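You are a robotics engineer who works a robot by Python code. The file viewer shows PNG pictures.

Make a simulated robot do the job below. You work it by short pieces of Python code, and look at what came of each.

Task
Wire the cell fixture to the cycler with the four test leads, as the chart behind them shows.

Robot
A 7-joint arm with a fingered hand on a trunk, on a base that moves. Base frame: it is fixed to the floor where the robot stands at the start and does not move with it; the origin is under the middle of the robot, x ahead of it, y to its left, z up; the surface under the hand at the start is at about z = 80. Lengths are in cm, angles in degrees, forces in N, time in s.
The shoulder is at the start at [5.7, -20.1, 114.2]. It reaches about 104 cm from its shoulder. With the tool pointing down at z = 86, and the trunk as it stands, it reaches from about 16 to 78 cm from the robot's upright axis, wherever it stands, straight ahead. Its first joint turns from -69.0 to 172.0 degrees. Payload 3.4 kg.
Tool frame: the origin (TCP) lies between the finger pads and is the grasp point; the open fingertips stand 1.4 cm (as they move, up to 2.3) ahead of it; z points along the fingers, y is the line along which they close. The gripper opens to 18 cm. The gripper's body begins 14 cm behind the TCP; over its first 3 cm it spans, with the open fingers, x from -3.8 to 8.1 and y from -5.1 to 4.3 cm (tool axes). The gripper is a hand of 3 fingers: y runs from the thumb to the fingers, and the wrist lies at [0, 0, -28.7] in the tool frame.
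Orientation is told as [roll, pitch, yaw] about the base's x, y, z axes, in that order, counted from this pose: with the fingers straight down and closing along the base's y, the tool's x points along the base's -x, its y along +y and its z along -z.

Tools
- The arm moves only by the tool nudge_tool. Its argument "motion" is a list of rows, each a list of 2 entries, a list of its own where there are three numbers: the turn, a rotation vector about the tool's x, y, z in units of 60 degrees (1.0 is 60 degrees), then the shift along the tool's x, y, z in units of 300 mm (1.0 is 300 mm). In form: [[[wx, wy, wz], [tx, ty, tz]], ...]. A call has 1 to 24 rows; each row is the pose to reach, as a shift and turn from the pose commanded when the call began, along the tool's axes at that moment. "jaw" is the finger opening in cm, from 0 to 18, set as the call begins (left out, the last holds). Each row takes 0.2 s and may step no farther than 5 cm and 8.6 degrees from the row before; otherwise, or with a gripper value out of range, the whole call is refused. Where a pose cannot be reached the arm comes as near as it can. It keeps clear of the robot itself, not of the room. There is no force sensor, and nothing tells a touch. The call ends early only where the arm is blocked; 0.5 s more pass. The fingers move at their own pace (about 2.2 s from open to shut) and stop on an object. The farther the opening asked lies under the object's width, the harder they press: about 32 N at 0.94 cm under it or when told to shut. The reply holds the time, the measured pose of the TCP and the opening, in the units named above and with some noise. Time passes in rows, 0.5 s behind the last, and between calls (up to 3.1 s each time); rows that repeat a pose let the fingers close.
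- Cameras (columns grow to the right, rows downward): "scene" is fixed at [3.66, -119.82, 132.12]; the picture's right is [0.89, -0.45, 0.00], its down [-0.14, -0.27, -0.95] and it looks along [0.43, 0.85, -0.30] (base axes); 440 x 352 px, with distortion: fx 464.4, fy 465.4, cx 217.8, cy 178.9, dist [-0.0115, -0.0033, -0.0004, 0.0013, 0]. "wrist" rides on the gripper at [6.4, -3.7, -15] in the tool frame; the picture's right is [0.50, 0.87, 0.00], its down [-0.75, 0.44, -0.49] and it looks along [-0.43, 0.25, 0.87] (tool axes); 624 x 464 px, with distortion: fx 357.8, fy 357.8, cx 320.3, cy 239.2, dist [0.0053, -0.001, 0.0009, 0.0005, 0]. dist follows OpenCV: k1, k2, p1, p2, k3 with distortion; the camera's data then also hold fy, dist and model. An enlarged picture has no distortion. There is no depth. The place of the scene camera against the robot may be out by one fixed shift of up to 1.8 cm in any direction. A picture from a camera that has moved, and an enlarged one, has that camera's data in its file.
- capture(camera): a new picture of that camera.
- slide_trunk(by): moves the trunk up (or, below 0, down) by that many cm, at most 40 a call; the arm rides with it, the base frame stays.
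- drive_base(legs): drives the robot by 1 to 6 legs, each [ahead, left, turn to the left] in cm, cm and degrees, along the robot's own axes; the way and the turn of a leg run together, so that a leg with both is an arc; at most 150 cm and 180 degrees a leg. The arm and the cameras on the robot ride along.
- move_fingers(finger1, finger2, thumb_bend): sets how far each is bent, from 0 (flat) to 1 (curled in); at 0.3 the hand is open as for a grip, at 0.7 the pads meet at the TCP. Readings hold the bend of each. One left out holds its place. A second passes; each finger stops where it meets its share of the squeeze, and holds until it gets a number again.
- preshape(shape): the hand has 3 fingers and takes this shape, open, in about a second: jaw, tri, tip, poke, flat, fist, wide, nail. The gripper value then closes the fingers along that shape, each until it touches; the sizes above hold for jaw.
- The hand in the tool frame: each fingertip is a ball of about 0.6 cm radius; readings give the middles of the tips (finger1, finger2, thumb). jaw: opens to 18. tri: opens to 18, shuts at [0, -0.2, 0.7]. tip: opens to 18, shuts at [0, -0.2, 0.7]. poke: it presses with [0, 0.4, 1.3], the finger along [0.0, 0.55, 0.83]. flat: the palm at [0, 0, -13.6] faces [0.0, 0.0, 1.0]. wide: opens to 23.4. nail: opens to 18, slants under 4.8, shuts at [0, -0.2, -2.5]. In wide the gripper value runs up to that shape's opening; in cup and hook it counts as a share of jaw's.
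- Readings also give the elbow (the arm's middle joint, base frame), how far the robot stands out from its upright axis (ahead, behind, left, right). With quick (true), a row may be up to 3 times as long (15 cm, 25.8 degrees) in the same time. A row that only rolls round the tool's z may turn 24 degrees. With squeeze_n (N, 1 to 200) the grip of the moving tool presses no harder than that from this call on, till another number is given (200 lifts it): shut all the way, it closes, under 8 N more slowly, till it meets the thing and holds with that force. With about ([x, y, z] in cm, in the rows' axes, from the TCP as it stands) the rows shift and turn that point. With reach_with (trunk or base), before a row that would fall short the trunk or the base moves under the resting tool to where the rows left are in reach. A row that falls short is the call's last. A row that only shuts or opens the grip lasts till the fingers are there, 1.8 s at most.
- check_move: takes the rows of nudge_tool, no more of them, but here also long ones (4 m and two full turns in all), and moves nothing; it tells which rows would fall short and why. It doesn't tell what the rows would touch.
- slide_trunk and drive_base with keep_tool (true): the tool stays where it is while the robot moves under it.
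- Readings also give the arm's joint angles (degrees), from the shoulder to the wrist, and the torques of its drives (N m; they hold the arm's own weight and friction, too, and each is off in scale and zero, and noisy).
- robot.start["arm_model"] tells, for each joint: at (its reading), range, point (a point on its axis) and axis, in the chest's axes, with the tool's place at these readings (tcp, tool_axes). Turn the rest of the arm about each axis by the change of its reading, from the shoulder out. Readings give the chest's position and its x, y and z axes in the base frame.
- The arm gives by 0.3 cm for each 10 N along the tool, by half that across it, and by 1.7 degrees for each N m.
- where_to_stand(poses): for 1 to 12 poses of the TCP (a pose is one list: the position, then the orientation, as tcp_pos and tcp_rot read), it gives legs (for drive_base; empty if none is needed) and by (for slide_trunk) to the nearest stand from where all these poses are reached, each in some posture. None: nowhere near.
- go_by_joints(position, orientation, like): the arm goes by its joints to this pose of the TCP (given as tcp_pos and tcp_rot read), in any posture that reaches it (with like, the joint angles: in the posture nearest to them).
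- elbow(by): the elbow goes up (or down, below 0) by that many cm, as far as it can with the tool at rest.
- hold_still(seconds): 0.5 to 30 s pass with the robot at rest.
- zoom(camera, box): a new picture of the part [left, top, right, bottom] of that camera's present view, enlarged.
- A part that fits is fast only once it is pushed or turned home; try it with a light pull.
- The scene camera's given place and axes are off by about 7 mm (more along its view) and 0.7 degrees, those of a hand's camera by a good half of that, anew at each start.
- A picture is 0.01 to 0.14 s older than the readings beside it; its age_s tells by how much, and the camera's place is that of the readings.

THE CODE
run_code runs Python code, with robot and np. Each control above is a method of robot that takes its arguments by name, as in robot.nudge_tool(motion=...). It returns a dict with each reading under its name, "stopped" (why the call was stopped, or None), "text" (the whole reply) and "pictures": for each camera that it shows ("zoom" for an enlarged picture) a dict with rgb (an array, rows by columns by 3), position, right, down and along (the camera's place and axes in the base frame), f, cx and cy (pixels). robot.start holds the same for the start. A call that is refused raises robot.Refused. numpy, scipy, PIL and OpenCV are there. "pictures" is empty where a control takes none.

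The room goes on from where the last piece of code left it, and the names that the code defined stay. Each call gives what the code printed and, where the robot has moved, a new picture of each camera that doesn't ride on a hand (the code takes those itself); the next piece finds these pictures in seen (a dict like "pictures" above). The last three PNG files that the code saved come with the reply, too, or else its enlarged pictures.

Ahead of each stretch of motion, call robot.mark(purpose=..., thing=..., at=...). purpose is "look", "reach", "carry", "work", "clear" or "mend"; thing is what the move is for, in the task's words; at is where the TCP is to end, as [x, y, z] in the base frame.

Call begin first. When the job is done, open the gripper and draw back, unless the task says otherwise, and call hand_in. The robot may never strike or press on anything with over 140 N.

Request:
begin()

```text
The code runs in /workdir/runs/start0.
time_s: 0.0
tcp_pos: [40.06, -33.99, 119.48]
tcp_rot: [0.1, 0.2, -0.1]
grip_width: 18.01
shape: jaw
bend: [0.3, 0.3, 0.3]
fingertips: [[8.32, 4.71, 0.74], [-8.3, 4.82, 0.63], [-0.07, -9.56, 0.7]]
joint angles: [9.8, 133.9, 14.9, 98.2, -43.8, 97.4, 106.4]
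joint torques: [9.29, 13.76, 7.39, -5.64, 0.82, 0.16, 0.05]
elbow: [7.35, -47.28, 141.43]
trunk travel left (down, up): [-25.0, 29.2]
robot x, y, heading: [0.11, 0.02, 0.0]
stands out: [49.3, 25.6, 23.9, 56.2]
chest position: [3.85, -0.52, 114.4]
chest axes: [[0.9921, 0.0006, -0.1258], [0.0, 1.0, 0.0051], [0.1258, -0.005, 0.992]]
at 0 s; pictures: scene
```

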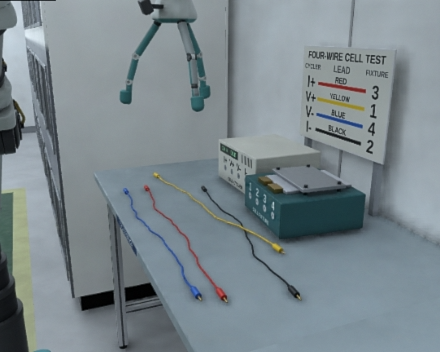

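```python
import numpy as np, cv2
from PIL import Image
print(robot.start.keys())
print(robot.start['arm_model'])
def save(p,name):
    Image.fromarray(p['rgb']).save(name)
r=robot.zoom(camera='scene',box=[290,35,410,175]); p=r['pictures']['zoom']; save(p,'z1.png'); print({k:v for k,v in p.items() if k!='rgb'},p['rgb'].shape)
r=robot.zoom(camera='scene',box=[205,125,305,235]); z2=r['pictures']['zoom']; save(z2,'z2.png')
r=robot.capture(camera='wrist'); w0=r['pictures']['wrist']; save(w0,'w0.png'); print({k:v for k,v in w0.items() if k!='rgb'})
print(r['text'])
```

```text
dict_keys(['stopped', 'text', 'time_s', 'tcp_pos', 'tcp_rot', 'grip_width', 'shape', 'bend', 'fingertips', 'joint angles', 'joint torques', 'elbow', 'trunk travel left (down, up)', 'robot x, y, heading', 'stands out', 'chest position', 'chest axes', 'pictures', 'arm_model'])
{'at': [9.78, 133.88, 14.91, 98.19, -43.84, 97.44, 106.39], 'range': [[-66.0, 170.0], [-23.0, 147.0], [-147.0, 147.0], [2.0, 144.0], [-164.0, 164.0], [-115.0, 115.0], [-172.0, 172.0]], 'point': [[1.73, -12.02, 0.1], [1.73, -19.52, 0.13], [0.35, -27.8, 8.06], [0.08, -46.54, 27.67], [10.66, -45.56, 32.81], [31.23, -32.43, 38.48], [31.93, -32.48, 33.02]], 'axis': [[-0.0006, -1.0, 0.005], [-0.9851, -0.0002, -0.172], [-0.1197, -0.7172, 0.6865], [-0.3729, 0.6733, 0.6384], [0.9278, 0.2799, 0.2467], [-0.2777, 0.9596, -0.0444], [0.1269, -0.0092, -0.9919]], 'slides': [False, False, False, False, False, False, False], 'tcp': [34.87, -32.69, 9.99], 'tool_axes': [[-0.9919, 0.0011, -0.127], [0.0022, 1.0, -0.0089], [0.1269, -0.0092, -0.9919]]}
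{'position': array([   3.66, -119.82,  132.12]), 'right': array([ 0.8906, -0.4548,  0.    ]), 'down': array([-0.1354, -0.2652, -0.9546]), 'along': array([ 0.4342,  0.8502, -0.2978]), 'f': 1163.4, 'cx': -111.5, 'cy': 360.2, 'age_s': 0.081} (351, 440, 3)
{'position': array([ 33.7 , -37.7 , 134.34]), 'right': array([-4.993e-01,  8.665e-01,  4.000e-04]), 'down': array([0.7544, 0.4345, 0.492 ]), 'along': array([ 0.4261,  0.2458, -0.8706]), 'f': 357.8, 'cx': 320.3, 'cy': 239.2, 'fy': 357.8, 'dist': array([ 0.0053, -0.001 ,  0.0009,  0.0005,  0.    ]), 'model': 'radial', 'age_s': 0.047}
taken
at 0 s; pictures: z1.png, z2.png, w0.png
```

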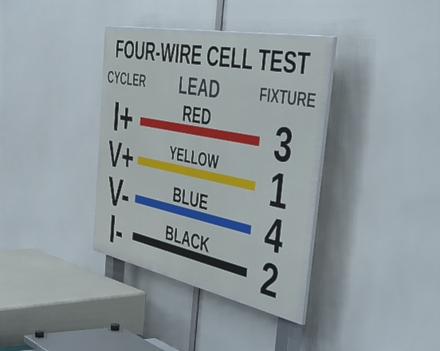

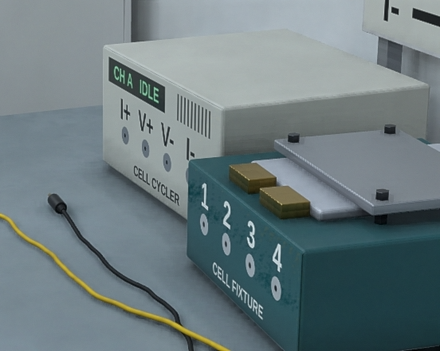

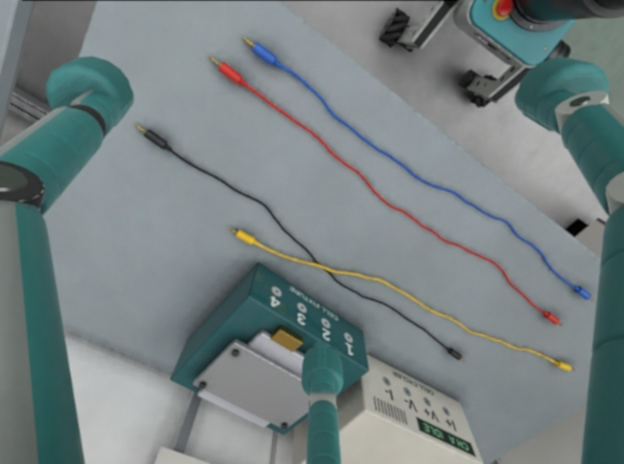

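```python
def Z(cam,box,name):
    r=robot.zoom(camera=cam,box=[int(b) for b in box]); p=r['pictures']['zoom']; save(p,name); return p
zs={}
zs['wa']=Z('wrist',[190,20,310,110],'wa.png')
zs['wb']=Z('wrist',[250,255,380,375],'wb.png')
zs['wc']=Z('wrist',[355,350,485,460],'wc.png')
for k in zs: print(k,zs[k]['rgb'].shape,zs[k]['f'],zs[k]['cx'],zs[k]['cy'])
```

```text
wa (458, 624, 3) 1823.9 670.3 1117.3
wb (458, 624, 3) 1369.2 332.2 -60.4
wc (458, 624, 3) 1496.7 -103.9 -462.1
at 0 s; pictures: wa.png, wb.png, wc.png
```

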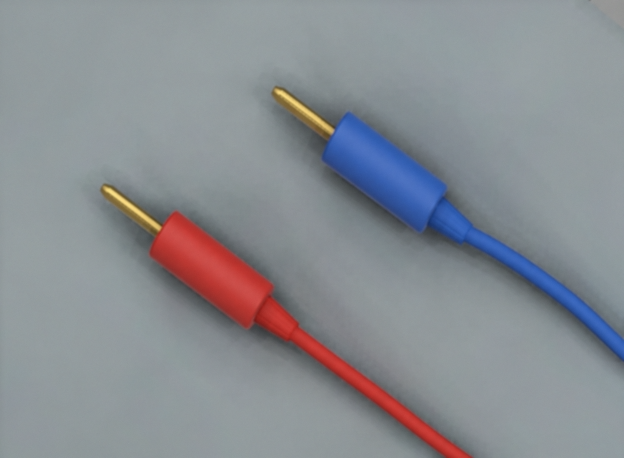

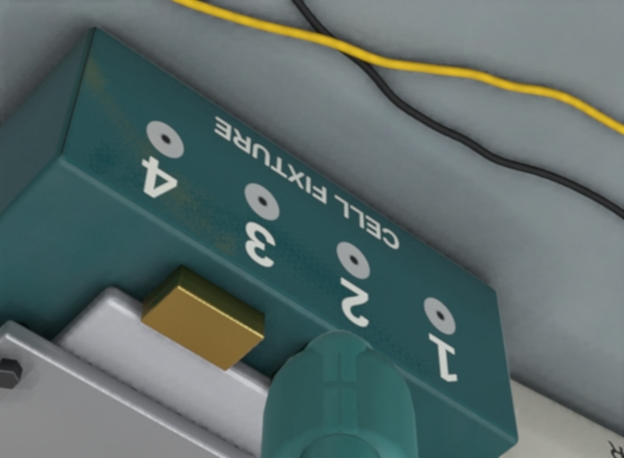

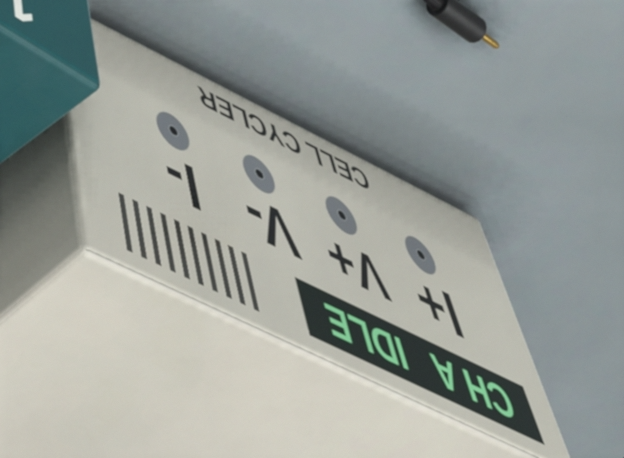

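```python
zs['wd']=Z('wrist',[120,110,270,255],'wd.png')
zs['we']=Z('wrist',[510,275,610,385],'we.png')
zs['wf']=Z('wrist',[410,315,490,375],'wf.png')
```

```text
at 0 s; pictures: wd.png, we.png, wf.png
```

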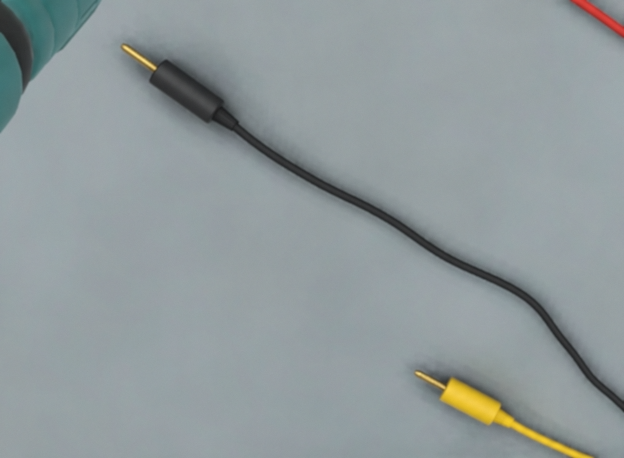

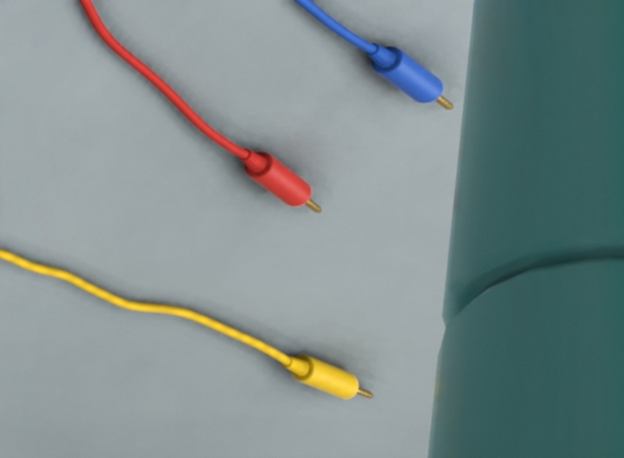

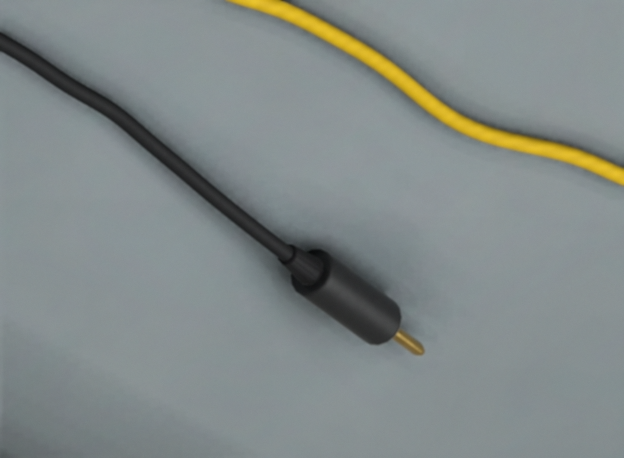

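```python
zs['sa']=Z('scene',[115,160,215,215],'sa.png')
zs['sb']=Z('scene',[180,230,310,315],'sb.png')
zs['sc']=Z('scene',[212,150,292,230],'sc.png')
```

```text
at 0 s; pictures: sa.png, sb.png, sc.png
```

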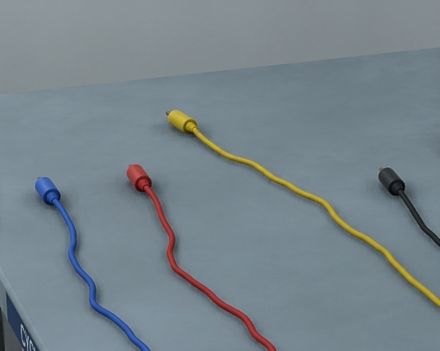

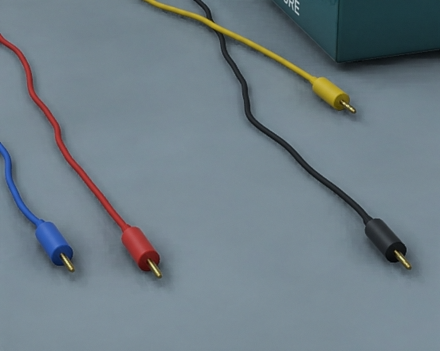

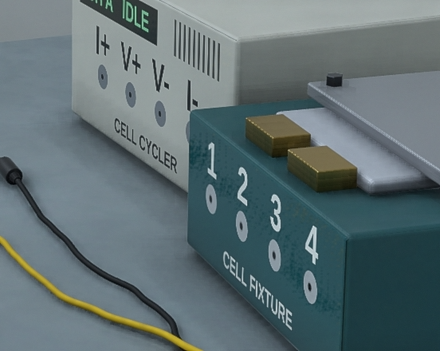

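```python
np.set_printoptions(precision=2,suppress=True,linewidth=160)
def ray(p,u,v):
    if 'dist' in p and p['dist'] is not None:
        K=np.array([[p['f'],0,p['cx']],[0,p.get('fy',p['f']),p['cy']],[0,0,1]])
        x,y=cv2.undistortPoints(np.array([[[u,v]]],float),K,np.array(p['dist'],float))[0,0]
    else:
        x=(u-p['cx'])/p['f']; y=(v-p['cy'])/p['f']
    d=np.array(p['right'])*x+np.array(p['down'])*y+np.array(p['along'])
    return np.array(p['position'],float),d/np.linalg.norm(d)
def proj(p,X):
    d=np.array(X,float)-p['position']; z=d@p['along']
    return np.array([p['cx']+p['f']*(d@p['right'])/z,p['cy']+p['f']*(d@p['down'])/z])
def tri(obs):
    A=np.zeros((3,3));b=np.zeros(3);rs=[]
    for p,u,v in obs:
        o,d=ray(p,u,v);M=np.eye(3)-np.outer(d,d);A+=M;b+=M@o;rs.append((o,M))
    X=np.linalg.solve(A,b)
    return X,[float(np.linalg.norm(M@(X-o))) for o,M in rs]
def onz(p,u,v,z):
    o,d=ray(p,u,v);return o+d*(z-o[2])/d[2]
pts={'f1':[('wb',440,316),('sc',211,199)],'f2':[('wb',353,260),('sc',242,226)],'f3':[('wb',262,201),('sc',275,255)],'f4':[('wb',165,139),('sc',310,287)],
'I+':[('wc',420,255),('sc',103,76)],'V+':[('wc',341,215),('sc',131,95)],'V-':[('wc',258,174),('sc',160,113)],
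'blueRtip':[('wa',275,91),('sb',73,270)],'redRtip':[('wa',103,187),('sb',160,276)],'blackRtip':[('wd',123,46),('sb',409,267)],'yelRtip':[('wd',417,373),('sb',354,111)],
'blueRback':[('wa',468,235),('sb',39,222)],'redRback':[('wa',295,333),('sb',125,228)],'blackRback':[('wd',236,126),('sb',367,218)],'yelRback':[('wd',514,424),('sb',312,79)],
'blueLback':[('we',373,49),('sa',56,203)],'redLback':[('we',247,155),('sa',148,190)],'yelLback':[('we',289,361),('sa',195,131)],'blackLback':[('wf',288,255),('sa',402,194)],
'fixBR':[('wb',95,28),('sb',337,62)],'fixTR':[('wb',63,156),('sc',347,237)],'fixTL':[('wb',517,440),('sc',191,111)],'fixBL':[('wb',496,291),('sc',188,247)],
'cycTR':[('wc',85,249),('sc',239,39)],'cycBL':[('wc',480,219),('sc',72,111)]}
P0={}
for k,o in pts.items():
    X,e=tri([(zs[a],u,v) for a,u,v in o]);P0[k]=X;print(k,X,np.round(e,2))
```

```text
f1 [70.93 -9.98 87.33] [0.62 0.62]
f2 [ 70.1  -15.18  87.24] [0.58 0.58]
f3 [ 69.26 -20.36  87.14] [0.54 0.54]
f4 [ 68.4  -25.58  87.03] [0.54 0.54]
I+ [77.36 17.24 88.14] [0.74 0.74]
V+ [77.17 12.33 87.89] [0.71 0.71]
V- [76.75  7.09 87.92] [0.69 0.69]
blueRtip [ 38.25 -46.11  81.41] [0.55 0.55]
redRtip [ 42.46 -49.06  81.5 ] [0.52 0.52]
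blackRtip [ 55.88 -54.98  81.66] [0.47 0.47]
yelRtip [ 64.51 -36.99  81.95] [0.51 0.51]
blueRback [ 38.67 -40.38  81.51] [0.61 0.61]
redRback [ 43.13 -43.33  81.49] [0.58 0.58]
blackRback [ 56.82 -49.37  81.76] [0.45 0.45]
yelRback [ 64.73 -31.31  82.01] [0.53 0.53]
blueLback [44.12 23.01 81.42] [0.98 0.98]
redLback [51.14 22.4  81.67] [0.92 0.92]
yelLback [59.19 33.58 82.29] [1.03 1.03]
blackLback [67.41 11.67 82.35] [0.8 0.8]
fixBR [ 67.96 -29.88  82.17] [0.57 0.57]
fixTR [ 67.76 -29.87  91.71] [0.44 0.44]
fixTL [71.57 -6.01 92.29] [0.59 0.59]
fixBL [72.07 -5.39 82.21] [0.73 0.73]
cycTR [76.14 -4.29 96.33] [0.44 0.44]
cycBL [78.03 23.77 83.37] [0.79 0.79]
at 0 s; pictures: none, as the robot has not moved
```

```python
zs['h1']=Z('scene',[100,0,240,120],'h1.png')
zs['h2']=Z('scene',[110,60,215,120],'h2.png')
zs['h3']=Z('wrist',[0,30,230,230],'h3.png')
```

```text
at 0 s; pictures: h1.png, h2.png, h3.png
```

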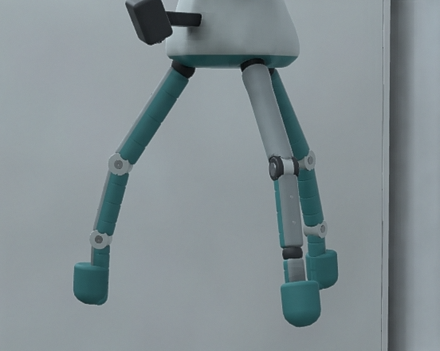

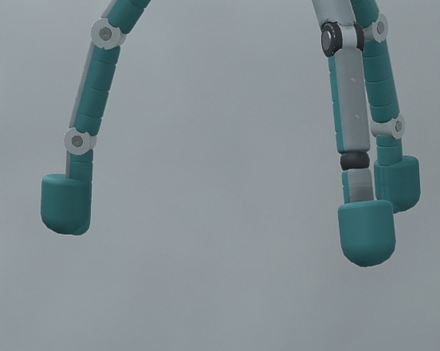

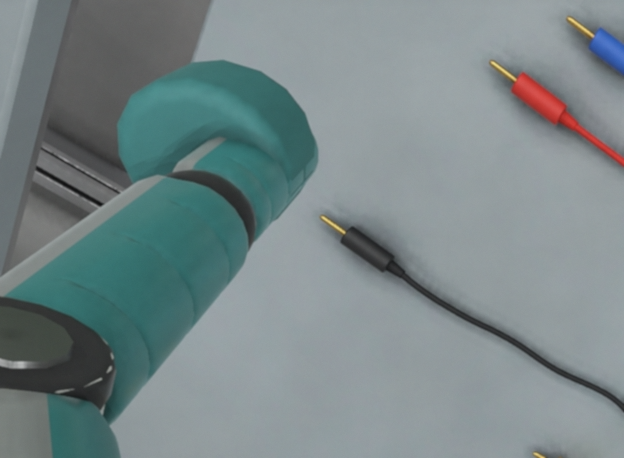

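```python
zs['h4']=Z('wrist',[270,335,380,415],'h4.png')
zs['h5']=Z('wrist',[490,40,624,150],'h5.png')
zs['h6']=Z('scene',[170,70,220,118],'h6.png')
from scipy.spatial.transform import Rotation as Rot
R0=np.diag([-1.,1,-1])
def R_of(rpy): return Rot.from_euler('xyz',rpy,degrees=True).as_matrix()@R0
def rpy_of(R): return Rot.from_matrix(R@R0.T).as_euler('xyz',degrees=True)
st=robot.start
Rt=R_of(st['tcp_rot']);T=np.array(st['tcp_pos'])
for f in st['fingertips']:
    X=T+Rt@np.array(f); print(X,[ (k,proj(zs[k],X)) for k in ['h2','h3','h4','h5','h6']])
```

```text
[ 31.75 -29.26 118.78] [('h2', array([114.78, 232.21])), ('h3', array([1204.33,  176.35])), ('h4', array([ 1422.24, -1290.69])), ('h5', array([163.64, 278.32])), ('h6', array([-202.53,  245.11]))]
[ 48.37 -29.18 118.83] [('h2', array([424.71, 210.08])), ('h3', array([747.2 , 747.16])), ('h4', array([290.  , 123.08])), ('h5', array([-668.84, 1317.81])), ('h6', array([339.36, 206.41]))]
[ 40.11 -43.55 118.76] [('h2', array([400.85, 261.85])), ('h3', array([288.52, 183.04])), ('h4', array([ -846.08, -1274.13])), ('h5', array([-1504.15,   290.5 ])), ('h6', array([297.65, 296.93]))]
at 0 s; pictures: h4.png, h5.png, h6.png
```

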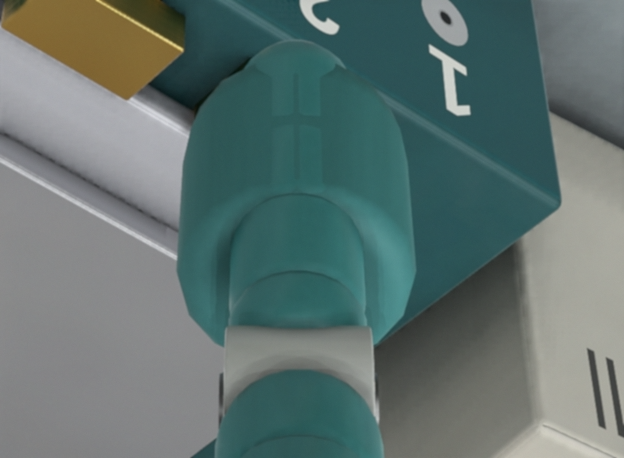

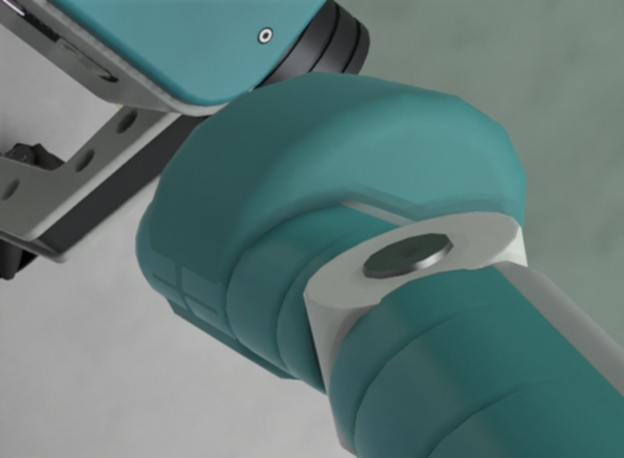

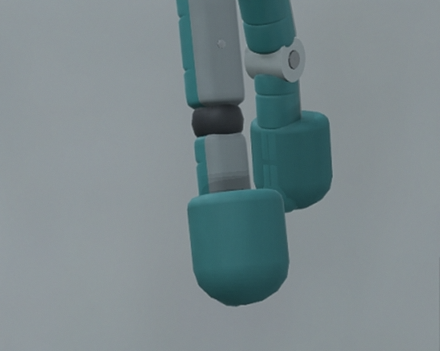

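```python
zs['wg']=Z('wrist',[236,28,296,76],'wg.png')
zs['wh']=Z('wrist',[222,216,272,256],'wh.png')
p=zs['wa']
for z in (80.8,81.5):
    tip=onz(p,273,89,z);fr=onz(p,335,136,z);bk=onz(p,436,207,z);sr=onz(p,468,235,z)
    print(z,np.linalg.norm(tip-fr),np.linalg.norm(fr-bk),np.linalg.norm(bk-sr))
    o,d1=ray(p,347,112);o,d2=ray(p,323,160); print('dia',np.linalg.norm(d1-d2)*np.linalg.norm(fr-o))
def Rpose(yaw,tilt=30,roll=0):
    return Rot.from_euler('z',yaw,degrees=True).as_matrix()@Rot.from_euler('x',roll,degrees=True).as_matrix()@Rot.from_euler('y',-tilt,degrees=True).as_matrix()@R0
print(Rpose(0))
poses=[]
for pos,yaw in [((65.6,-33,82),-92),((69,-9,88),-9),((66.5,14,82),80),((74.5,3,88.5),-4),((58,36,82),95),((75,18,88.5),-4),((57,-52,82),-99),((39.5,-43,82),-94),((43,25,82),90),((66,-24.5,88),-9)]:
    poses.append(list(pos)+list(rpy_of(Rpose(yaw))))
print(robot.where_to_stand(poses=[[float(x) for x in q] for q in poses])['text'])
```

```text
80.8 1.8272557968173357 2.9985700738140144 1.0438792693912597
dia 1.3012819006567287
81.5 1.8033656388462456 2.9593657583177517 1.0302312400940328
dia 1.2842685026279705
[[-0.87  0.    0.5 ]
 [ 0.    1.    0.  ]
 [-0.5   0.   -0.87]]
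legs: [[7.5, 7.5, 0.0]]
by: 0.0
at 0 s; pictures: scene, wg.png, wh.png
```

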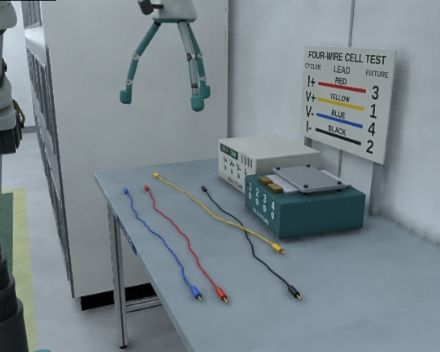

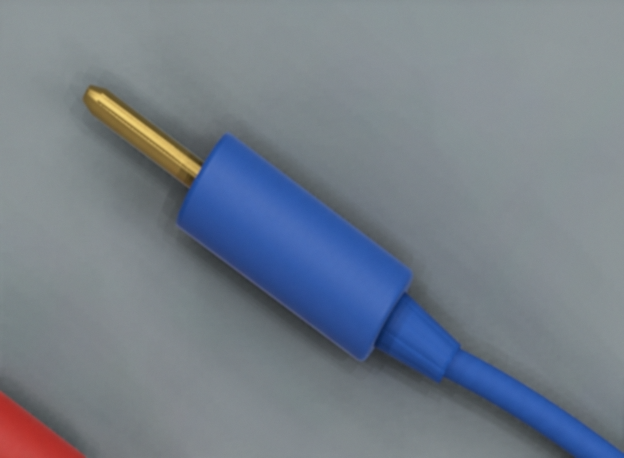

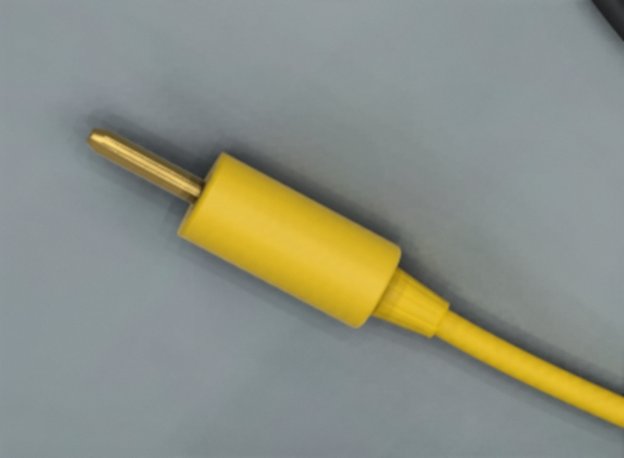

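```python
def cyl_dia(p,e1,e2,X):
    ns=[]
    for e in (e1,e2):
        o,a=ray(p,*e[0]);o,b=ray(p,*e[1]);n=np.cross(a,b);n/=np.linalg.norm(n);ns.append(n)
    return abs((X-o)@ns[0])+abs((X-o)@ns[1])
print('dia blue',cyl_dia(zs['wg'],[(229,135),(410,269)],[(178,222),(361,360)],onz(zs['wg'],295,246,81)))
print('dia yel',cyl_dia(zs['wh'],[(226,153),(398,246)],[(179,234),(355,327)],onz(zs['wh'],290,240,81)))
AM=robot.start['arm_model']
q0=np.array(AM['at']);AX=np.array(AM['axis']);AX/=np.linalg.norm(AX,axis=1)[:,None];PT=np.array(AM['point']);RNG=np.array(AM['range'])
def fk(q,cp,ca,pts=False):
    R=np.eye(3);t=np.zeros(3);out=[]
    for i in range(7):
        out.append(R@PT[i]+t)
        Ri=Rot.from_rotvec(AX[i]*np.radians(q[i]-q0[i])).as_matrix();ti=PT[i]-Ri@PT[i]
        t=R@ti+t;R=R@Ri
    C=np.array(ca).T
    pos=C@(R@np.array(AM['tcp'])+t)+cp;Rw=C@R@np.array(AM['tool_axes']).T
    if pts: return pos,Rw,[C@o+cp for o in out]
    return pos,Rw
cp0=np.array(st['chest position']);ca0=np.array(st['chest axes'])
print(fk(q0,cp0,ca0,True))
from scipy.optimize import least_squares
def ik(pos,R,qi,cp=cp0,ca=ca0,margin=3):
    def f(q):
        a,b=fk(q,cp,ca)
        return np.r_[a-pos,Rot.from_matrix(b@R.T).as_rotvec()*30,(q-qi)*0.001]
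    s=least_squares(f,np.clip(qi,RNG[:,0]+margin+.1,RNG[:,1]-margin-.1),bounds=(RNG[:,0]+margin,RNG[:,1]-margin))
    return s.x,np.linalg.norm(s.fun[:6])
def row_of(P,R,P1,R1):
    return [ [float(x) for x in Rot.from_matrix(R.T@R1).as_rotvec(degrees=True)/60], [float(x) for x in R.T@(np.array(P1)-P)/30] ]
cmdP=np.array(st['tcp_pos']);cmdR=R_of(st['tcp_rot'])
for q in poses:
    s,e=ik(np.array(q[:3]),R_of(q[3:]),q0)
    print(np.round(q,0),np.round(s),round(e,2))
    print('   ',robot.check_move(motion=[row_of(cmdP,cmdR,q[:3],R_of(q[3:]))])['text'])
```

```text
dia blue 1.3348966221526726
dia yel 1.3725537475135101
(array([ 39.7 , -33.24, 119.76]), array([[-1.,  0.,  0.],
       [ 0.,  1., -0.],
       [-0., -0., -1.]]), [array([  5.58, -12.54, 114.22]), array([  5.58, -20.04, 114.21]), array([  5.21, -28.36, 122.21]), array([  7.41, -47.2 , 141.6 ]), array([ 18.55, -46.24, 145.37]), array([ 39.67, -33.12, 148.48]), array([ 39.68, -33.15, 142.97])])
[ 66. -33.  82.   0. -30. -92.] [-63. 144.  36.  53. -59.  73. 169.] 16.74
    would fall short: row 1 (row 1: joint 2, 7 at its end (1 is at the shoulder); short by 19.5 cm and 42.0 degrees; another posture of the arm reaches the last pose; with reach_with the robot looks for a place from which the rows are in reach)
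fingertips at the last pose, as now bent (base frame): [[70.7, -26.2, 77.4], [70.2, -40.5, 85.7], [56.0, -32.9, 81.5]]
[ 69.  -9.  88.   0. -30.  -9.] [ -63.  144.   66.   98. -105.   62.  165.] 2.99
    would fall short: row 1 (row 1: joint 1, 2 at its end (1 is at the shoulder); short by 1.8 cm and 1.0 degrees; another posture of the arm reaches the last pose; with reach_with the robot looks for a place from which the rows are in reach)
fingertips at the last pose, as now bent (base frame): [[63.0, -3.0, 83.3], [77.2, -5.2, 91.7], [67.8, -18.4, 87.5]]
[ 66.  14.  82.   0. -30.  80.] [-63. 144.  49.  98. -46.  25.  41.] 13.61
    would fall short: row 1 (row 1: joint 1, 2 at its end (1 is at the shoulder); short by 15.6 cm and 19.0 degrees; another posture of the arm reaches the last pose; with reach_with the robot looks for a place from which the rows are in reach)
fingertips at the last pose, as now bent (base frame): [[60.6, 8.2, 77.3], [63.1, 22.4, 85.6], [76.0, 12.8, 81.5]]
[ 74.   3.  88.   0. -30.  -4.] [ -63.  144.   67.   96. -102.   51.  158.] 11.99
    would fall short: row 1 (row 1: joint 1, 2 at its end (1 is at the shoulder); short by 16.6 cm and 9.0 degrees; another posture of the arm reaches the last pose; with reach_with the robot looks for a place from which the rows are in reach)
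fingertips at the last pose, as now bent (base frame): [[68.0, 8.4, 83.8], [82.3, 7.5, 92.2], [74.2, -6.4, 88.0]]
[ 58.  36.  82.   0. -30.  95.] [-63. 144.  54. 111. -46.  19.  35.] 28.52
    would fall short: row 1 (row 1: joint 1, 2 at its end (1 is at the shoulder); short by 37.1 cm and 45.0 degrees; another posture of the arm reaches the last pose; with reach_with the robot looks for a place from which the rows are in reach)
fingertips at the last pose, as now bent (base frame): [[53.8, 28.9, 77.2], [52.5, 43.3, 85.5], [67.5, 37.4, 81.4]]
[ 75.  18.  88.   0. -30.  -4.] [ -63.  144.   69.  101. -102.   44.  161.] 22.74
    would fall short: row 1 (row 1: joint 2 at its end (1 is at the shoulder); short by 32.6 cm and 14.0 degrees; another posture of the arm reaches the last pose; with reach_with the robot looks for a place from which the rows are in reach)
fingertips at the last pose, as now bent (base frame): [[68.5, 23.4, 83.8], [82.8, 22.5, 92.1], [74.7, 8.6, 88.0]]
[ 57. -52.  82.  -0. -30. -99.] [-43. 144. -10.  72. -37.  50. 169.] 10.39
    would fall short: row 1 (row 1: joint 2, 7 at its end (1 is at the shoulder); short by 15.0 cm and 35.0 degrees; another posture of the arm reaches the last pose; with reach_with the robot looks for a place from which the rows are in reach)
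fingertips at the last pose, as now bent (base frame): [[62.9, -45.8, 77.4], [60.6, -60.0, 85.7], [47.5, -50.7, 81.5]]
[ 40. -43.  82.   0. -30. -94.] [-18. 144. -32. 113. -42.  27. 169.] 14.1
    would fall short: row 1 (row 1: joint 2, 7 at its end (1 is at the shoulder); short by 15.9 cm and 41.0 degrees; another posture of the arm reaches the last pose; with reach_with the robot looks for a place from which the rows are in reach)
fingertips at the last pose, as now bent (base frame): [[44.8, -36.4, 77.3], [43.8, -50.7, 85.6], [29.9, -42.5, 81.4]]
[ 43.  25.  82.   0. -30.  90.] [-63. 144.  56. 120. -69.  23.  65.] 16.38
    would fall short: row 1 (row 1: joint 1, 2 at its end (1 is at the shoulder); short by 20.9 cm and 28.0 degrees; another posture of the arm reaches the last pose; with reach_with the robot looks for a place from which the rows are in reach)
fingertips at the last pose, as now bent (base frame): [[38.2, 18.3, 77.2], [38.2, 32.7, 85.5], [52.6, 25.5, 81.4]]
[ 66. -24.  88.   0. -30.  -9.] [-39. 144.  28. 102. -91.  39. 159.] 0.0
    every row is in reach
fingertips at the last pose, as now bent (base frame): [[60.0, -18.5, 83.3], [74.2, -20.8, 91.7], [64.8, -33.9, 87.5]]
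at 0 s; pictures: scene
```

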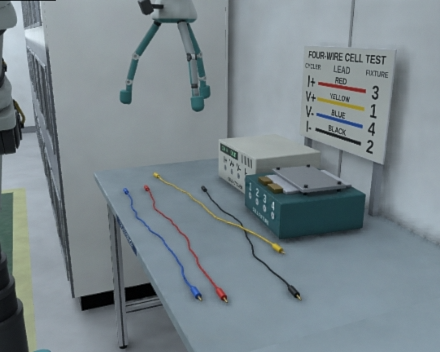

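```python
import time
def rodr(a,t):
    K=np.array([[0,-a[2],a[1]],[a[2],0,-a[0]],[-a[1],a[0],0]]);return np.eye(3)+np.sin(t)*K+(1-np.cos(t))*K@K
TCP0=np.array(AM['tcp']);TA0=np.array(AM['tool_axes']).T
def fkj(q,cp,ca):
    R=np.eye(3);t=np.zeros(3);out=[];axs=[]
    for i in range(7):
        out.append(R@PT[i]+t);axs.append(R@AX[i])
        Ri=rodr(AX[i],np.radians(q[i]-q0[i]));t=R@(PT[i]-Ri@PT[i])+t;R=R@Ri
    C=np.array(ca).T
    pos=C@(R@TCP0+t)+cp;Rw=C@R@TA0;out=np.array(out)@C.T+cp;axs=np.array(axs)@C.T
    J=np.vstack([np.cross(axs,pos-out).T,axs.T*30])
    return pos,Rw,out,J
MID=RNG.mean(1);HALF=(RNG[:,1]-RNG[:,0])/2
def marg(q): return np.minimum(q-RNG[:,0],RNG[:,1]-q)
def ik2(pos,R,q,cp,ca,it=60,k=1.0):
    q=np.array(q,float)
    for i in range(it):
        a,b,o,J=fkj(q,cp,ca)
        e=np.r_[pos-a,cv2.Rodrigues(R@b.T)[0].ravel()*30]
        Ji=J.T@np.linalg.inv(J@J.T+np.eye(6)*(4 if i<it-10 else .05))
        dq=Ji@e
        x=(q-MID)/HALF;g=-x**5*0.3*k if i<it-10 else 0*x
        n=np.linalg.svd(J)[2][-1]
        dq=dq+n*(n@g)
        m=np.abs(dq).max()
        if m>0.3: dq*=0.3/m
        q=np.clip(q+np.degrees(dq),RNG[:,0],RNG[:,1])
    return q,np.linalg.norm(e),o
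names=['YR','f1','KL','I-','YL','I+','KR','BR','BL','f4']
for sh in [(0,0,0),(5,15,0),(5,15,10)]:
  for seed in [(90,30,-60,90,0,60,60),(90,30,-60,90,90,-60,-20)]:
    print(sh,seed)
    for n,q in zip(names,poses):
        s,e,o=ik2(np.array(q[:3]),R_of(q[3:]),seed,cp0+np.array(sh),ca0)
        print('  ',n,np.round(s),round(e,2),'marg',round(marg(s).min()),'elbow',o[3])
```

```text
(0, 0, 0) (90, 30, -60, 90, 0, 60, 60)
   YR [ 117.   26. -139.   69.  -82.   79. -143.] 0.0 marg 8 elbow [ 39.66 -35.28 124.14]
   f1 [  91.   34.  -79.   94. -122.   87.  158.] 0.0 marg 14 elbow [ 39.16 -38.88 111.16]
   KL [ 86.  18. -85.  66. -83.  62.  53.] 0.0 marg 41 elbow [ 42.58 -28.67 107.28]
   I- [  98.   16.  -87.   74. -117.   79.  154.] 0.0 marg 18 elbow [ 43.46 -27.57 114.69]
   YL [ 87. -11. -88.  46. -80.  63.  46.] 0.0 marg 12 elbow [ 42.21  -9.65 107.73]
   I+ [ 100.   -7.  -92.   49. -112.   76.  154.] 0.0 marg 16 elbow [ 43.33 -12.11 116.17]
   KR [ 116.   56. -128.   79. -101.   86. -148.] 0.0 marg 19 elbow [ 28.64 -50.43 120.26]
   BR [ 105.   74. -108.  121. -112.  104. -130.] 0.0 marg 11 elbow [ 19.22 -56.16 115.15]
   BL [ 88.  12. -91.  97. -97.  59.  84.] 0.0 marg 35 elbow [ 43.36 -25.02 107.91]
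   f4 [  88.   56.  -76.  104. -118.   81.  146.] 0.0 marg 26 elbow [ 29.55 -50.17 111.19]
(0, 0, 0) (90, 30, -60, 90, 90, -60, -20)
   YR [ 102.   37. -110.   92.   77.  -98.   57.] 0.0 marg 17 elbow [ 38.07 -40.87 115.7 ]
   f1 [ 96.  36. -96. 113.  56. -84.   0.] 0.0 marg 31 elbow [ 38.75 -39.81 113.22]
   KL [  81.   19.  -78.   89.   81.  -67. -103.] 0.0 marg 42 elbow [ 41.81 -29.47 104.7 ]
   I- [ 96.  18. -95.  94.  59. -81.  -6.] 0.0 marg 34 elbow [ 43.23 -28.63 113.25]
   YL [  84.   -9.  -83.   70.   85.  -65. -109.] 0.0 marg 14 elbow [ 42.31 -11.02 106.39]
   I+ [ 96.  -5. -95.  72.  60. -81.  -6.] 0.0 marg 18 elbow [ 43.64 -13.59 113.04]
   KR [  95.   62. -102.  101.   67. -100.   49.] 0.0 marg 15 elbow [ 26.13 -52.71 112.93]
   BR [  90.   77. -100.  141.   65. -109.   69.] 0.0 marg 3 elbow [ 17.33 -56.77 112.18]
   BL [ 80.  14. -88. 119.  67. -67. -75.] 0.0 marg 25 elbow [ 42.11 -25.97 103.17]
   f4 [ 87.  57. -86. 123.  54. -82. -13.] 0.0 marg 21 elbow [ 28.72 -50.73 110.45]
(5, 15, 0) (90, 30, -60, 90, 0, 60, 60)
   YR [ 125.   43. -147.   78.  -88.   74. -150.] 0.14 marg 0 elbow [ 37.85 -29.95 125.52]
   f1 [  87.   57.  -74.  108. -119.   82.  148.] 0.0 marg 24 elbow [ 33.87 -35.66 110.81]
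   KL [ 83.  40. -82.  86. -82.  64.  50.] 0.0 marg 51 elbow [ 41.11 -27.51 106.78]
   I- [  92.   39.  -80.   95. -119.   82.  150.] 0.0 marg 22 elbow [ 42.32 -26.95 112.09]
   YL [ 86.  15. -87.  82. -85.  62.  57.] 0.0 marg 38 elbow [ 47.84 -12.11 106.89]
   I+ [  95.   19.  -83.   84. -121.   85.  159.] 0.0 marg 13 elbow [ 48.03 -14.45 113.14]
   KR [  53.   11. -143.    2.  -24.  115. -172.] 64.29 marg 0 elbow [ 38.5  -13.66  88.96]
   BR [  85.   97.  -86.  118. -120.   95. -154.] 0.0 marg 18 elbow [  8.98 -43.62 114.78]
   BL [ 82.  36. -86. 120. -99.  62.  83.] 0.0 marg 24 elbow [ 42.61 -25.03 106.07]
   f4 [  82.   77.  -72.  106. -111.   71.  130.] 0.0 marg 38 elbow [ 21.98 -41.89 112.28]
(5, 15, 0) (90, 30, -60, 90, 90, -60, -20)
   YR [  96.   57. -103.  100.   66.  -98.   46.] 0.0 marg 17 elbow [ 34.06 -35.68 113.07]
   f1 [ 87.  59. -86. 126.  54. -83. -11.] 0.0 marg 18 elbow [ 33.03 -36.25 110.56]
   KL [  77.   41.  -75.  109.   85.  -68. -107.] 0.0 marg 35 elbow [ 40.05 -28.04 104.5 ]
   I- [ 93.  41. -92. 115.  56. -82.  -9.] 0.0 marg 29 elbow [ 41.74 -27.76 112.04]
   YL [  81.   17.  -83.  104.   81.  -67. -100.] 0.0 marg 40 elbow [ 47.07 -12.98 104.35]
   I+ [ 98.  20. -98. 104.  59. -82.   2.] 0.0 marg 33 elbow [ 47.78 -15.42 114.61]
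   KR [ 81.  76. -86.  95.  59. -95.  31.] 0.0 marg 20 elbow [ 22.88 -41.5  110.93]
   BR [ 38. 102. -56. 137.  58. -88.  50.] 0.0 marg 7 elbow [  9.31 -43.23 119.81]
   BL [ 74.  37. -85. 141.  66. -69. -77.] 0.0 marg 3 elbow [ 40.76 -25.75 101.89]
   f4 [ 73.  78. -71. 126.  58. -73. -30.] 0.0 marg 18 elbow [ 20.93 -42.09 110.78]
(5, 15, 10) (90, 30, -60, 90, 0, 60, 60)
   YR [ 108.   44. -136.   72.  -98.   71. -147.] 0.0 marg 11 elbow [ 39.54 -30.36 127.65]
   f1 [  67.   55.  -64.  106. -131.   79.  147.] 0.0 marg 25 elbow [ 32.52 -34.8  113.07]
   KL [ 73.  38. -81.  81. -87.  58.  45.] 0.0 marg 57 elbow [ 40.17 -26.3  111.4 ]
   I- [  77.   38.  -73.   94. -131.   79.  149.] 0.0 marg 23 elbow [ 41.13 -26.34 113.97]
   YL [ 76.  14. -88.  76. -91.  58.  52.] 0.0 marg 37 elbow [ 46.17 -11.29 110.57]
   I+ [  81.   18.  -79.   83. -133.   83.  158.] 0.0 marg 14 elbow [ 46.89 -14.06 114.62]
   KR [ 109.   65. -134.   69. -104.   69. -160.] 0.0 marg 12 elbow [ 29.04 -38.92 125.88]
   BR [  73.   92.  -89.  113. -126.   83. -146.] 0.0 marg 26 elbow [ 12.48 -43.6  123.41]
   BL [  69.   36.  -86.  115. -110.   59.   77.] 0.0 marg 29 elbow [ 39.93 -24.89 108.83]
   f4 [  66.   75.  -67.  104. -119.   62.  133.] 0.0 marg 39 elbow [ 22.21 -41.45 118.69]
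(5, 15, 10) (90, 30, -60, 90, 90, -60, -20)
   YR [ 81.  54. -96.  94.  57. -93.  47.] 0.0 marg 22 elbow [ 34.43 -34.49 116.78]
   f1 [ 70.  57. -82. 122.  40. -78. -11.] 0.0 marg 22 elbow [ 31.98 -35.4  113.65]
   KL [  68.   39.  -76.  103.   77.  -62. -111.] 0.0 marg 41 elbow [ 38.74 -26.84 109.26]
   I- [ 77.  39. -88. 111.  43. -79. -10.] 0.0 marg 33 elbow [ 40.57 -26.98 113.68]
   YL [  71.   15.  -85.   99.   72.  -63. -105.] 0.0 marg 38 elbow [ 44.84 -12.17 107.87]
   I+ [ 83.  20. -95. 100.  45. -82.  -0.] 0.0 marg 33 elbow [ 46.8  -14.91 115.13]
   KR [ 67.  71. -81.  90.  54. -86.  34.] 0.0 marg 29 elbow [ 23.99 -40.51 116.89]
   BR [ 38.  94. -70. 130.  46. -83.  55.] 0.0 marg 14 elbow [ 11.86 -43.64 124.26]
   BL [ 58.  36. -85. 134.  52. -68. -86.] 0.0 marg 10 elbow [ 36.35 -25.35 103.85]
   f4 [ 58.  76. -70. 122.  45. -64. -26.] 0.0 marg 22 elbow [ 20.94 -41.58 117.23]
at 0 s; pictures: none, as the robot has not moved
```

```python
for n,q in zip(names,poses):
    print(n,robot.where_to_stand(poses=[[float(x) for x in q]])['text'].replace('\n',' '))
seed=(90,30,-80,100,60,-80,-20)
for sh in [(0,0,8),(0,10,0),(0,10,8),(0,12,14),(0,15,10),(3,10,12)]:
    out=[]
    for n,q in zip(names,poses):
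        ms=[]
        for up in (0,9):
            s,e,o=ik2(np.array(q[:3])+[0,0,up],R_of(q[3:]),seed,cp0+np.array(sh),ca0)
            ms.append((round(marg(s).min()),int(marg(s).argmin())+1) if e<.1 else None)
        out.append((n,ms))
    print(sh,out)
```

```text
YR legs: [] by: 0.0
f1 legs: [] by: 0.0
KL legs: [] by: -10.0
I- legs: [] by: 0.0
YL legs: [[7.5, 7.5, 0.0]] by: 0.0
I+ legs: [[7.5, 7.5, 0.0]] by: 0.0
KR legs: [] by: 0.0
BR legs: [] by: 0.0
BL legs: [] by: 0.0
f4 legs: [] by: 0.0
(0, 0, 8) [('YR', [(20, 6), (17, 6)]), ('f1', [(32, 6), (30, 4)]), ('KL', [(40, 2), (42, 2)]), ('I-', [(35, 6), (34, 6)]), ('YL', [(13, 2), (14, 2)]), ('I+', [(17, 2), (18, 2)]), ('KR', [(20, 6), (15, 6)]), ('BR', [(8, 4), (2, 4)]), ('BL', [(30, 4), (25, 4)]), ('f4', [(24, 4), (21, 4)])]
(0, 10, 0) [('YR', [(18, 6), (14, 6)]), ('f1', [(27, 4), (27, 4)]), ('KL', [(47, 6), (42, 6)]), ('I-', [(35, 6), (33, 6)]), ('YL', [(30, 2), (30, 2)]), ('I+', [(33, 2), (33, 6)]), ('KR', [(19, 6), (12, 6)]), ('BR', [(10, 4), (2, 6)]), ('BL', [(15, 4), (13, 4)]), ('f4', [(24, 4), (24, 4)])]
(0, 10, 8) [('YR', [(21, 6), (18, 6)]), ('f1', [(30, 4), (27, 4)]), ('KL', [(52, 6), (47, 6)]), ('I-', [(36, 6), (34, 6)]), ('YL', [(29, 2), (30, 2)]), ('I+', [(33, 2), (33, 2)]), ('KR', [(25, 6), (18, 6)]), ('BR', [(14, 4), (9, 4)]), ('BL', [(19, 4), (14, 4)]), ('f4', [(27, 4), (24, 4)])]
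(0, 12, 14) [('YR', [(25, 6), (21, 6)]), ('f1', [(34, 4), (29, 4)]), ('KL', [(53, 2), (50, 4)]), ('I-', [(39, 6), (36, 6)]), ('YL', [(30, 2), (32, 2)]), ('I+', [(34, 2), (35, 6)]), ('KR', [(31, 6), (24, 6)]), ('BR', [(22, 4), (14, 4)]), ('BL', [(23, 4), (15, 4)]), ('f4', [(32, 4), (26, 4)])]
(0, 15, 10) [('YR', [(24, 6), (19, 6)]), ('f1', [(31, 4), (27, 4)]), ('KL', [(52, 4), (47, 4)]), ('I-', [(38, 6), (36, 6)]), ('YL', [(35, 2), (37, 2)]), ('I+', [(36, 6), (34, 6)]), ('KR', [(30, 6), (23, 6)]), ('BR', [(21, 4), (15, 4)]), ('BL', [(17, 4), (11, 4)]), ('f4', [(31, 4), (27, 4)])]
(3, 10, 12) [('YR', [(22, 6), (18, 6)]), ('f1', [(27, 4), (22, 4)]), ('KL', [(48, 4), (42, 4)]), ('I-', [(36, 6), (34, 6)]), ('YL', [(30, 2), (31, 2)]), ('I+', [(34, 2), (33, 6)]), ('KR', [(28, 6), (20, 6)]), ('BR', [(14, 4), (7, 4)]), ('BL', [(18, 4), (12, 4)]), ('f4', [(24, 4), (19, 4)])]
at 0 s; pictures: scene
```

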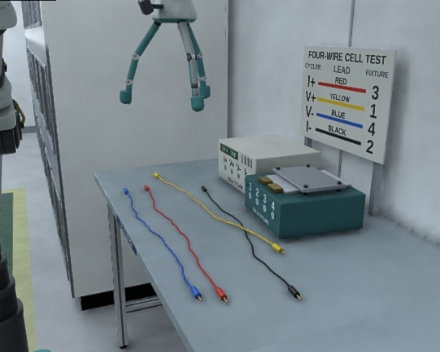

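```python
views=[]
def cap(name=None,cam='wrist'):
    r=robot.capture(camera=cam);p=r['pictures'][cam];p['tcp']=np.array(r.get('tcp_pos',last['tcp_pos']));p['rot']=np.array(r.get('tcp_rot',last['tcp_rot']))
    if name: save(p,name)
    return p
robot.mark(purpose='reach',thing='yellow lead, right plug',at=[40,-22,129.5])
last=robot.drive_base(legs=[[0,12,0]]);print(last['text'])
last=robot.slide_trunk(by=10);print(last['text'])
last=robot.move_fingers(finger1=0.69,finger2=0.69,thumb_bend=0.57);print(last['text'])
r=robot.capture(camera='wrist');print(r.keys())
w1=cap('w1.png')
```

```text
time_s: 1.9
tcp_pos: [39.94, -21.8, 119.5]
tcp_rot: [0.0, 0.2, -0.1]
grip_width: 18.01
shape: jaw
bend: [0.3, 0.3, 0.3]
fingertips: [[8.32, 4.71, 0.74], [-8.3, 4.82, 0.63], [-0.07, -9.56, 0.7]]
joint angles: [9.8, 134.0, 14.9, 98.2, -43.8, 97.5, 106.4]
joint torques: [9.82, 13.64, 7.22, -5.49, 0.68, 0.22, -0.03]
elbow: [7.44, -35.18, 141.7]
trunk travel left (down, up): [-25.0, 29.2]
robot x, y, heading: [-0.08, 12.24, 0.1]
stands out: [49.3, 26.0, 25.6, 56.1]
chest position: [3.96, 11.46, 114.36]
chest axes: [[0.9921, 0.0007, -0.1258], [-0.0001, 1.0, 0.0044], [0.1258, -0.0044, 0.9921]]
time_s: 3.8
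tcp_pos: [40.06, -21.8, 129.41]
tcp_rot: [0.1, 0.2, 0.0]
grip_width: 18.01
shape: jaw
bend: [0.3, 0.3, 0.3]
fingertips: [[8.32, 4.71, 0.74], [-8.3, 4.82, 0.63], [-0.07, -9.56, 0.7]]
joint angles: [4.4, 145.7, 3.0, 96.1, -34.3, 89.0, 95.9]
joint torques: [9.73, 12.52, 6.19, -6.66, 0.87, 0.13, -0.04]
elbow: [4.88, -29.62, 156.15]
trunk travel left (down, up): [-35.0, 19.2]
robot x, y, heading: [-0.09, 12.24, 0.1]
stands out: [49.4, 26.0, 25.6, 49.7]
chest position: [1.22, 11.5, 124.33]
chest axes: [[0.9993, 0.0003, -0.0379], [-0.0001, 1.0, 0.0045], [0.0379, -0.0045, 0.9993]]
time_s: 5.8
tcp_pos: [39.89, -21.69, 129.55]
tcp_rot: [0.0, -0.1, 0.0]
grip_width: 2.76
shape: fingers
bend: [0.69, 0.69, 0.56]
fingertips: [[0.77, 0.53, 0.74], [-0.7, 0.57, 0.7], [0.03, -3.72, 0.73]]
joint angles: [4.8, 145.7, 3.1, 96.2, -34.2, 89.2, 96.1]
joint torques: [10.06, 12.37, 6.75, -6.14, 0.8, 0.12, -0.01]
elbow: [4.81, -29.44, 156.71]
trunk travel left (down, up): [-35.0, 19.2]
robot x, y, heading: [-0.08, 12.24, 0.1]
stands out: [45.7, 26.0, 25.6, 49.7]
chest position: [1.2, 11.48, 124.33]
chest axes: [[0.9993, 0.0003, -0.0376], [-0.0001, 1.0, 0.0047], [0.0376, -0.0047, 0.9993]]
dict_keys(['stopped', 'text', 'taken', 'pictures'])
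at 6 s; pictures: scene, w1.png
```

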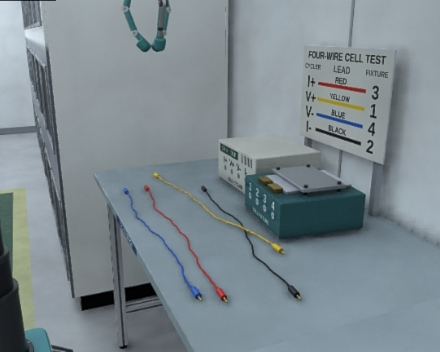

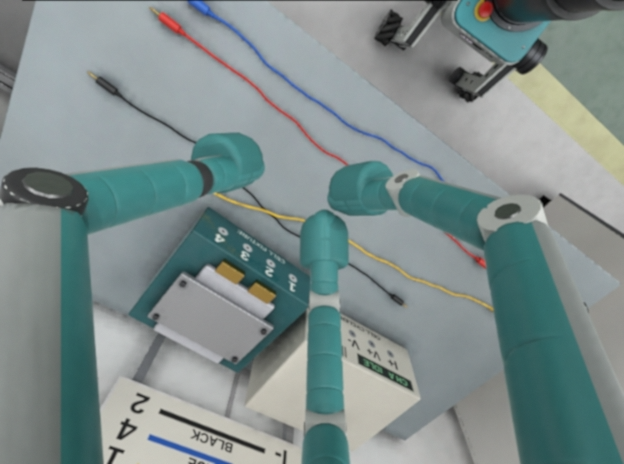

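```python
zs['h7']=Z('scene',[112,0,182,58],'h7.png')
zs['h8']=Z('wrist',[180,115,420,295],'h8.png')
zs['w1a']=Z('wrist',[190,195,320,305],'w1a.png')
zs['w1b']=Z('wrist',[335,275,445,400],'w1b.png')
zs['w1c']=Z('wrist',[70,0,240,115],'w1c.png')
save(zs['h7'],'h7.png');save(zs['h8'],'h8.png')
st1=last
```

```text
at 6 s; pictures: w1c.png, h7.png, h8.png
```

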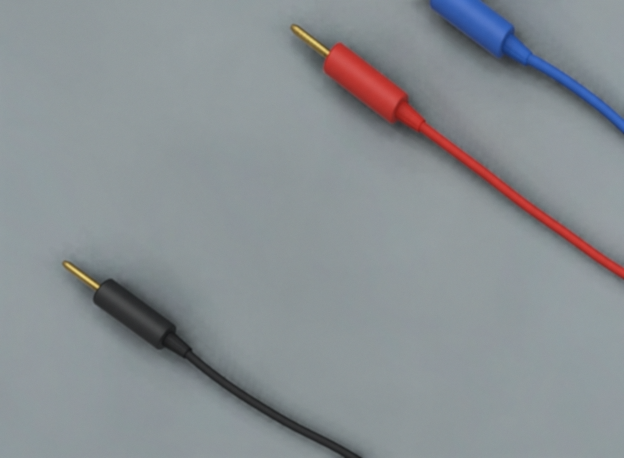

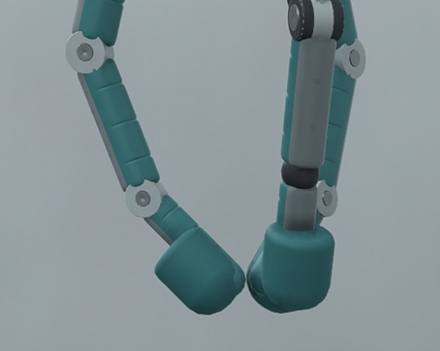

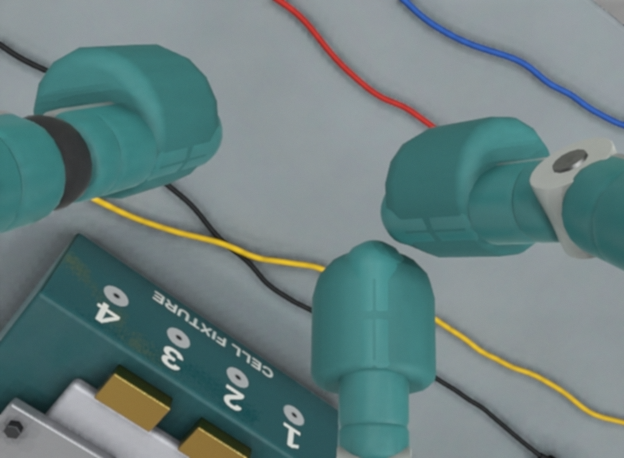

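```python
robot.mark(purpose='reach',thing='black lead, right plug',at=[40,-22,129.5])
last=robot.move_fingers(finger1=0.625,finger2=0.625,thumb_bend=0.0);print(last['text'])
zs['h9']=Z('scene',[100,0,210,60],'h9.png')
w2=cap('w2.png')
```

```text
time_s: 7.1
tcp_pos: [39.91, -21.7, 129.55]
tcp_rot: [0.0, 0.0, 0.0]
grip_width: 11.66
shape: fingers
bend: [0.62, 0.62, 0.31]
fingertips: [[2.08, 1.26, 0.69], [-2.12, 1.19, 0.66], [0.04, -11.69, -0.55]]
joint angles: [4.8, 145.7, 3.1, 96.2, -34.2, 89.2, 96.1]
joint torques: [9.74, 12.01, 6.5, -5.99, 0.72, 0.07, 0.01]
elbow: [4.81, -29.44, 156.71]
trunk travel left (down, up): [-35.0, 19.2]
robot x, y, heading: [-0.08, 12.24, 0.1]
stands out: [46.6, 26.0, 25.6, 49.7]
chest position: [1.22, 11.47, 124.33]
chest axes: [[0.9993, 0.0003, -0.0378], [-0.0001, 1.0, 0.0048], [0.0378, -0.0048, 0.9993]]
at 7 s; pictures: scene, h9.png, w2.png
```

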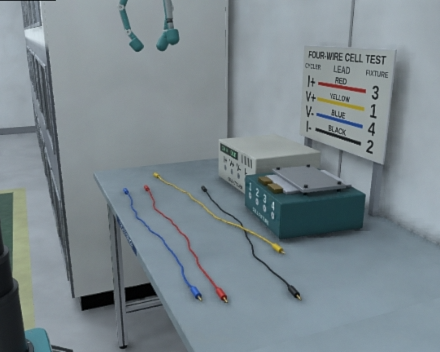

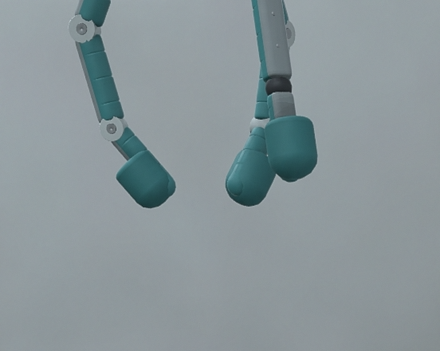

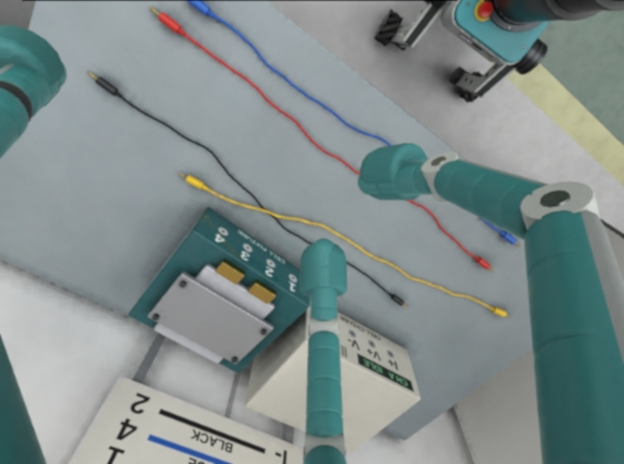

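```python
zs['h10']=Z('scene',[100,0,210,60],'h10.png')
w3=cap('w3.png')
print(robot.check_move(motion=[[[0,0,0],[0,0,0]]])['text'])
```

```text
every row is in reach
fingertips at the last pose, as now bent (base frame): [[37.8, -20.5, 128.9], [42.0, -20.5, 128.9], [39.9, -33.4, 130.1]]
at 7 s; pictures: scene, h10.png, w3.png
```

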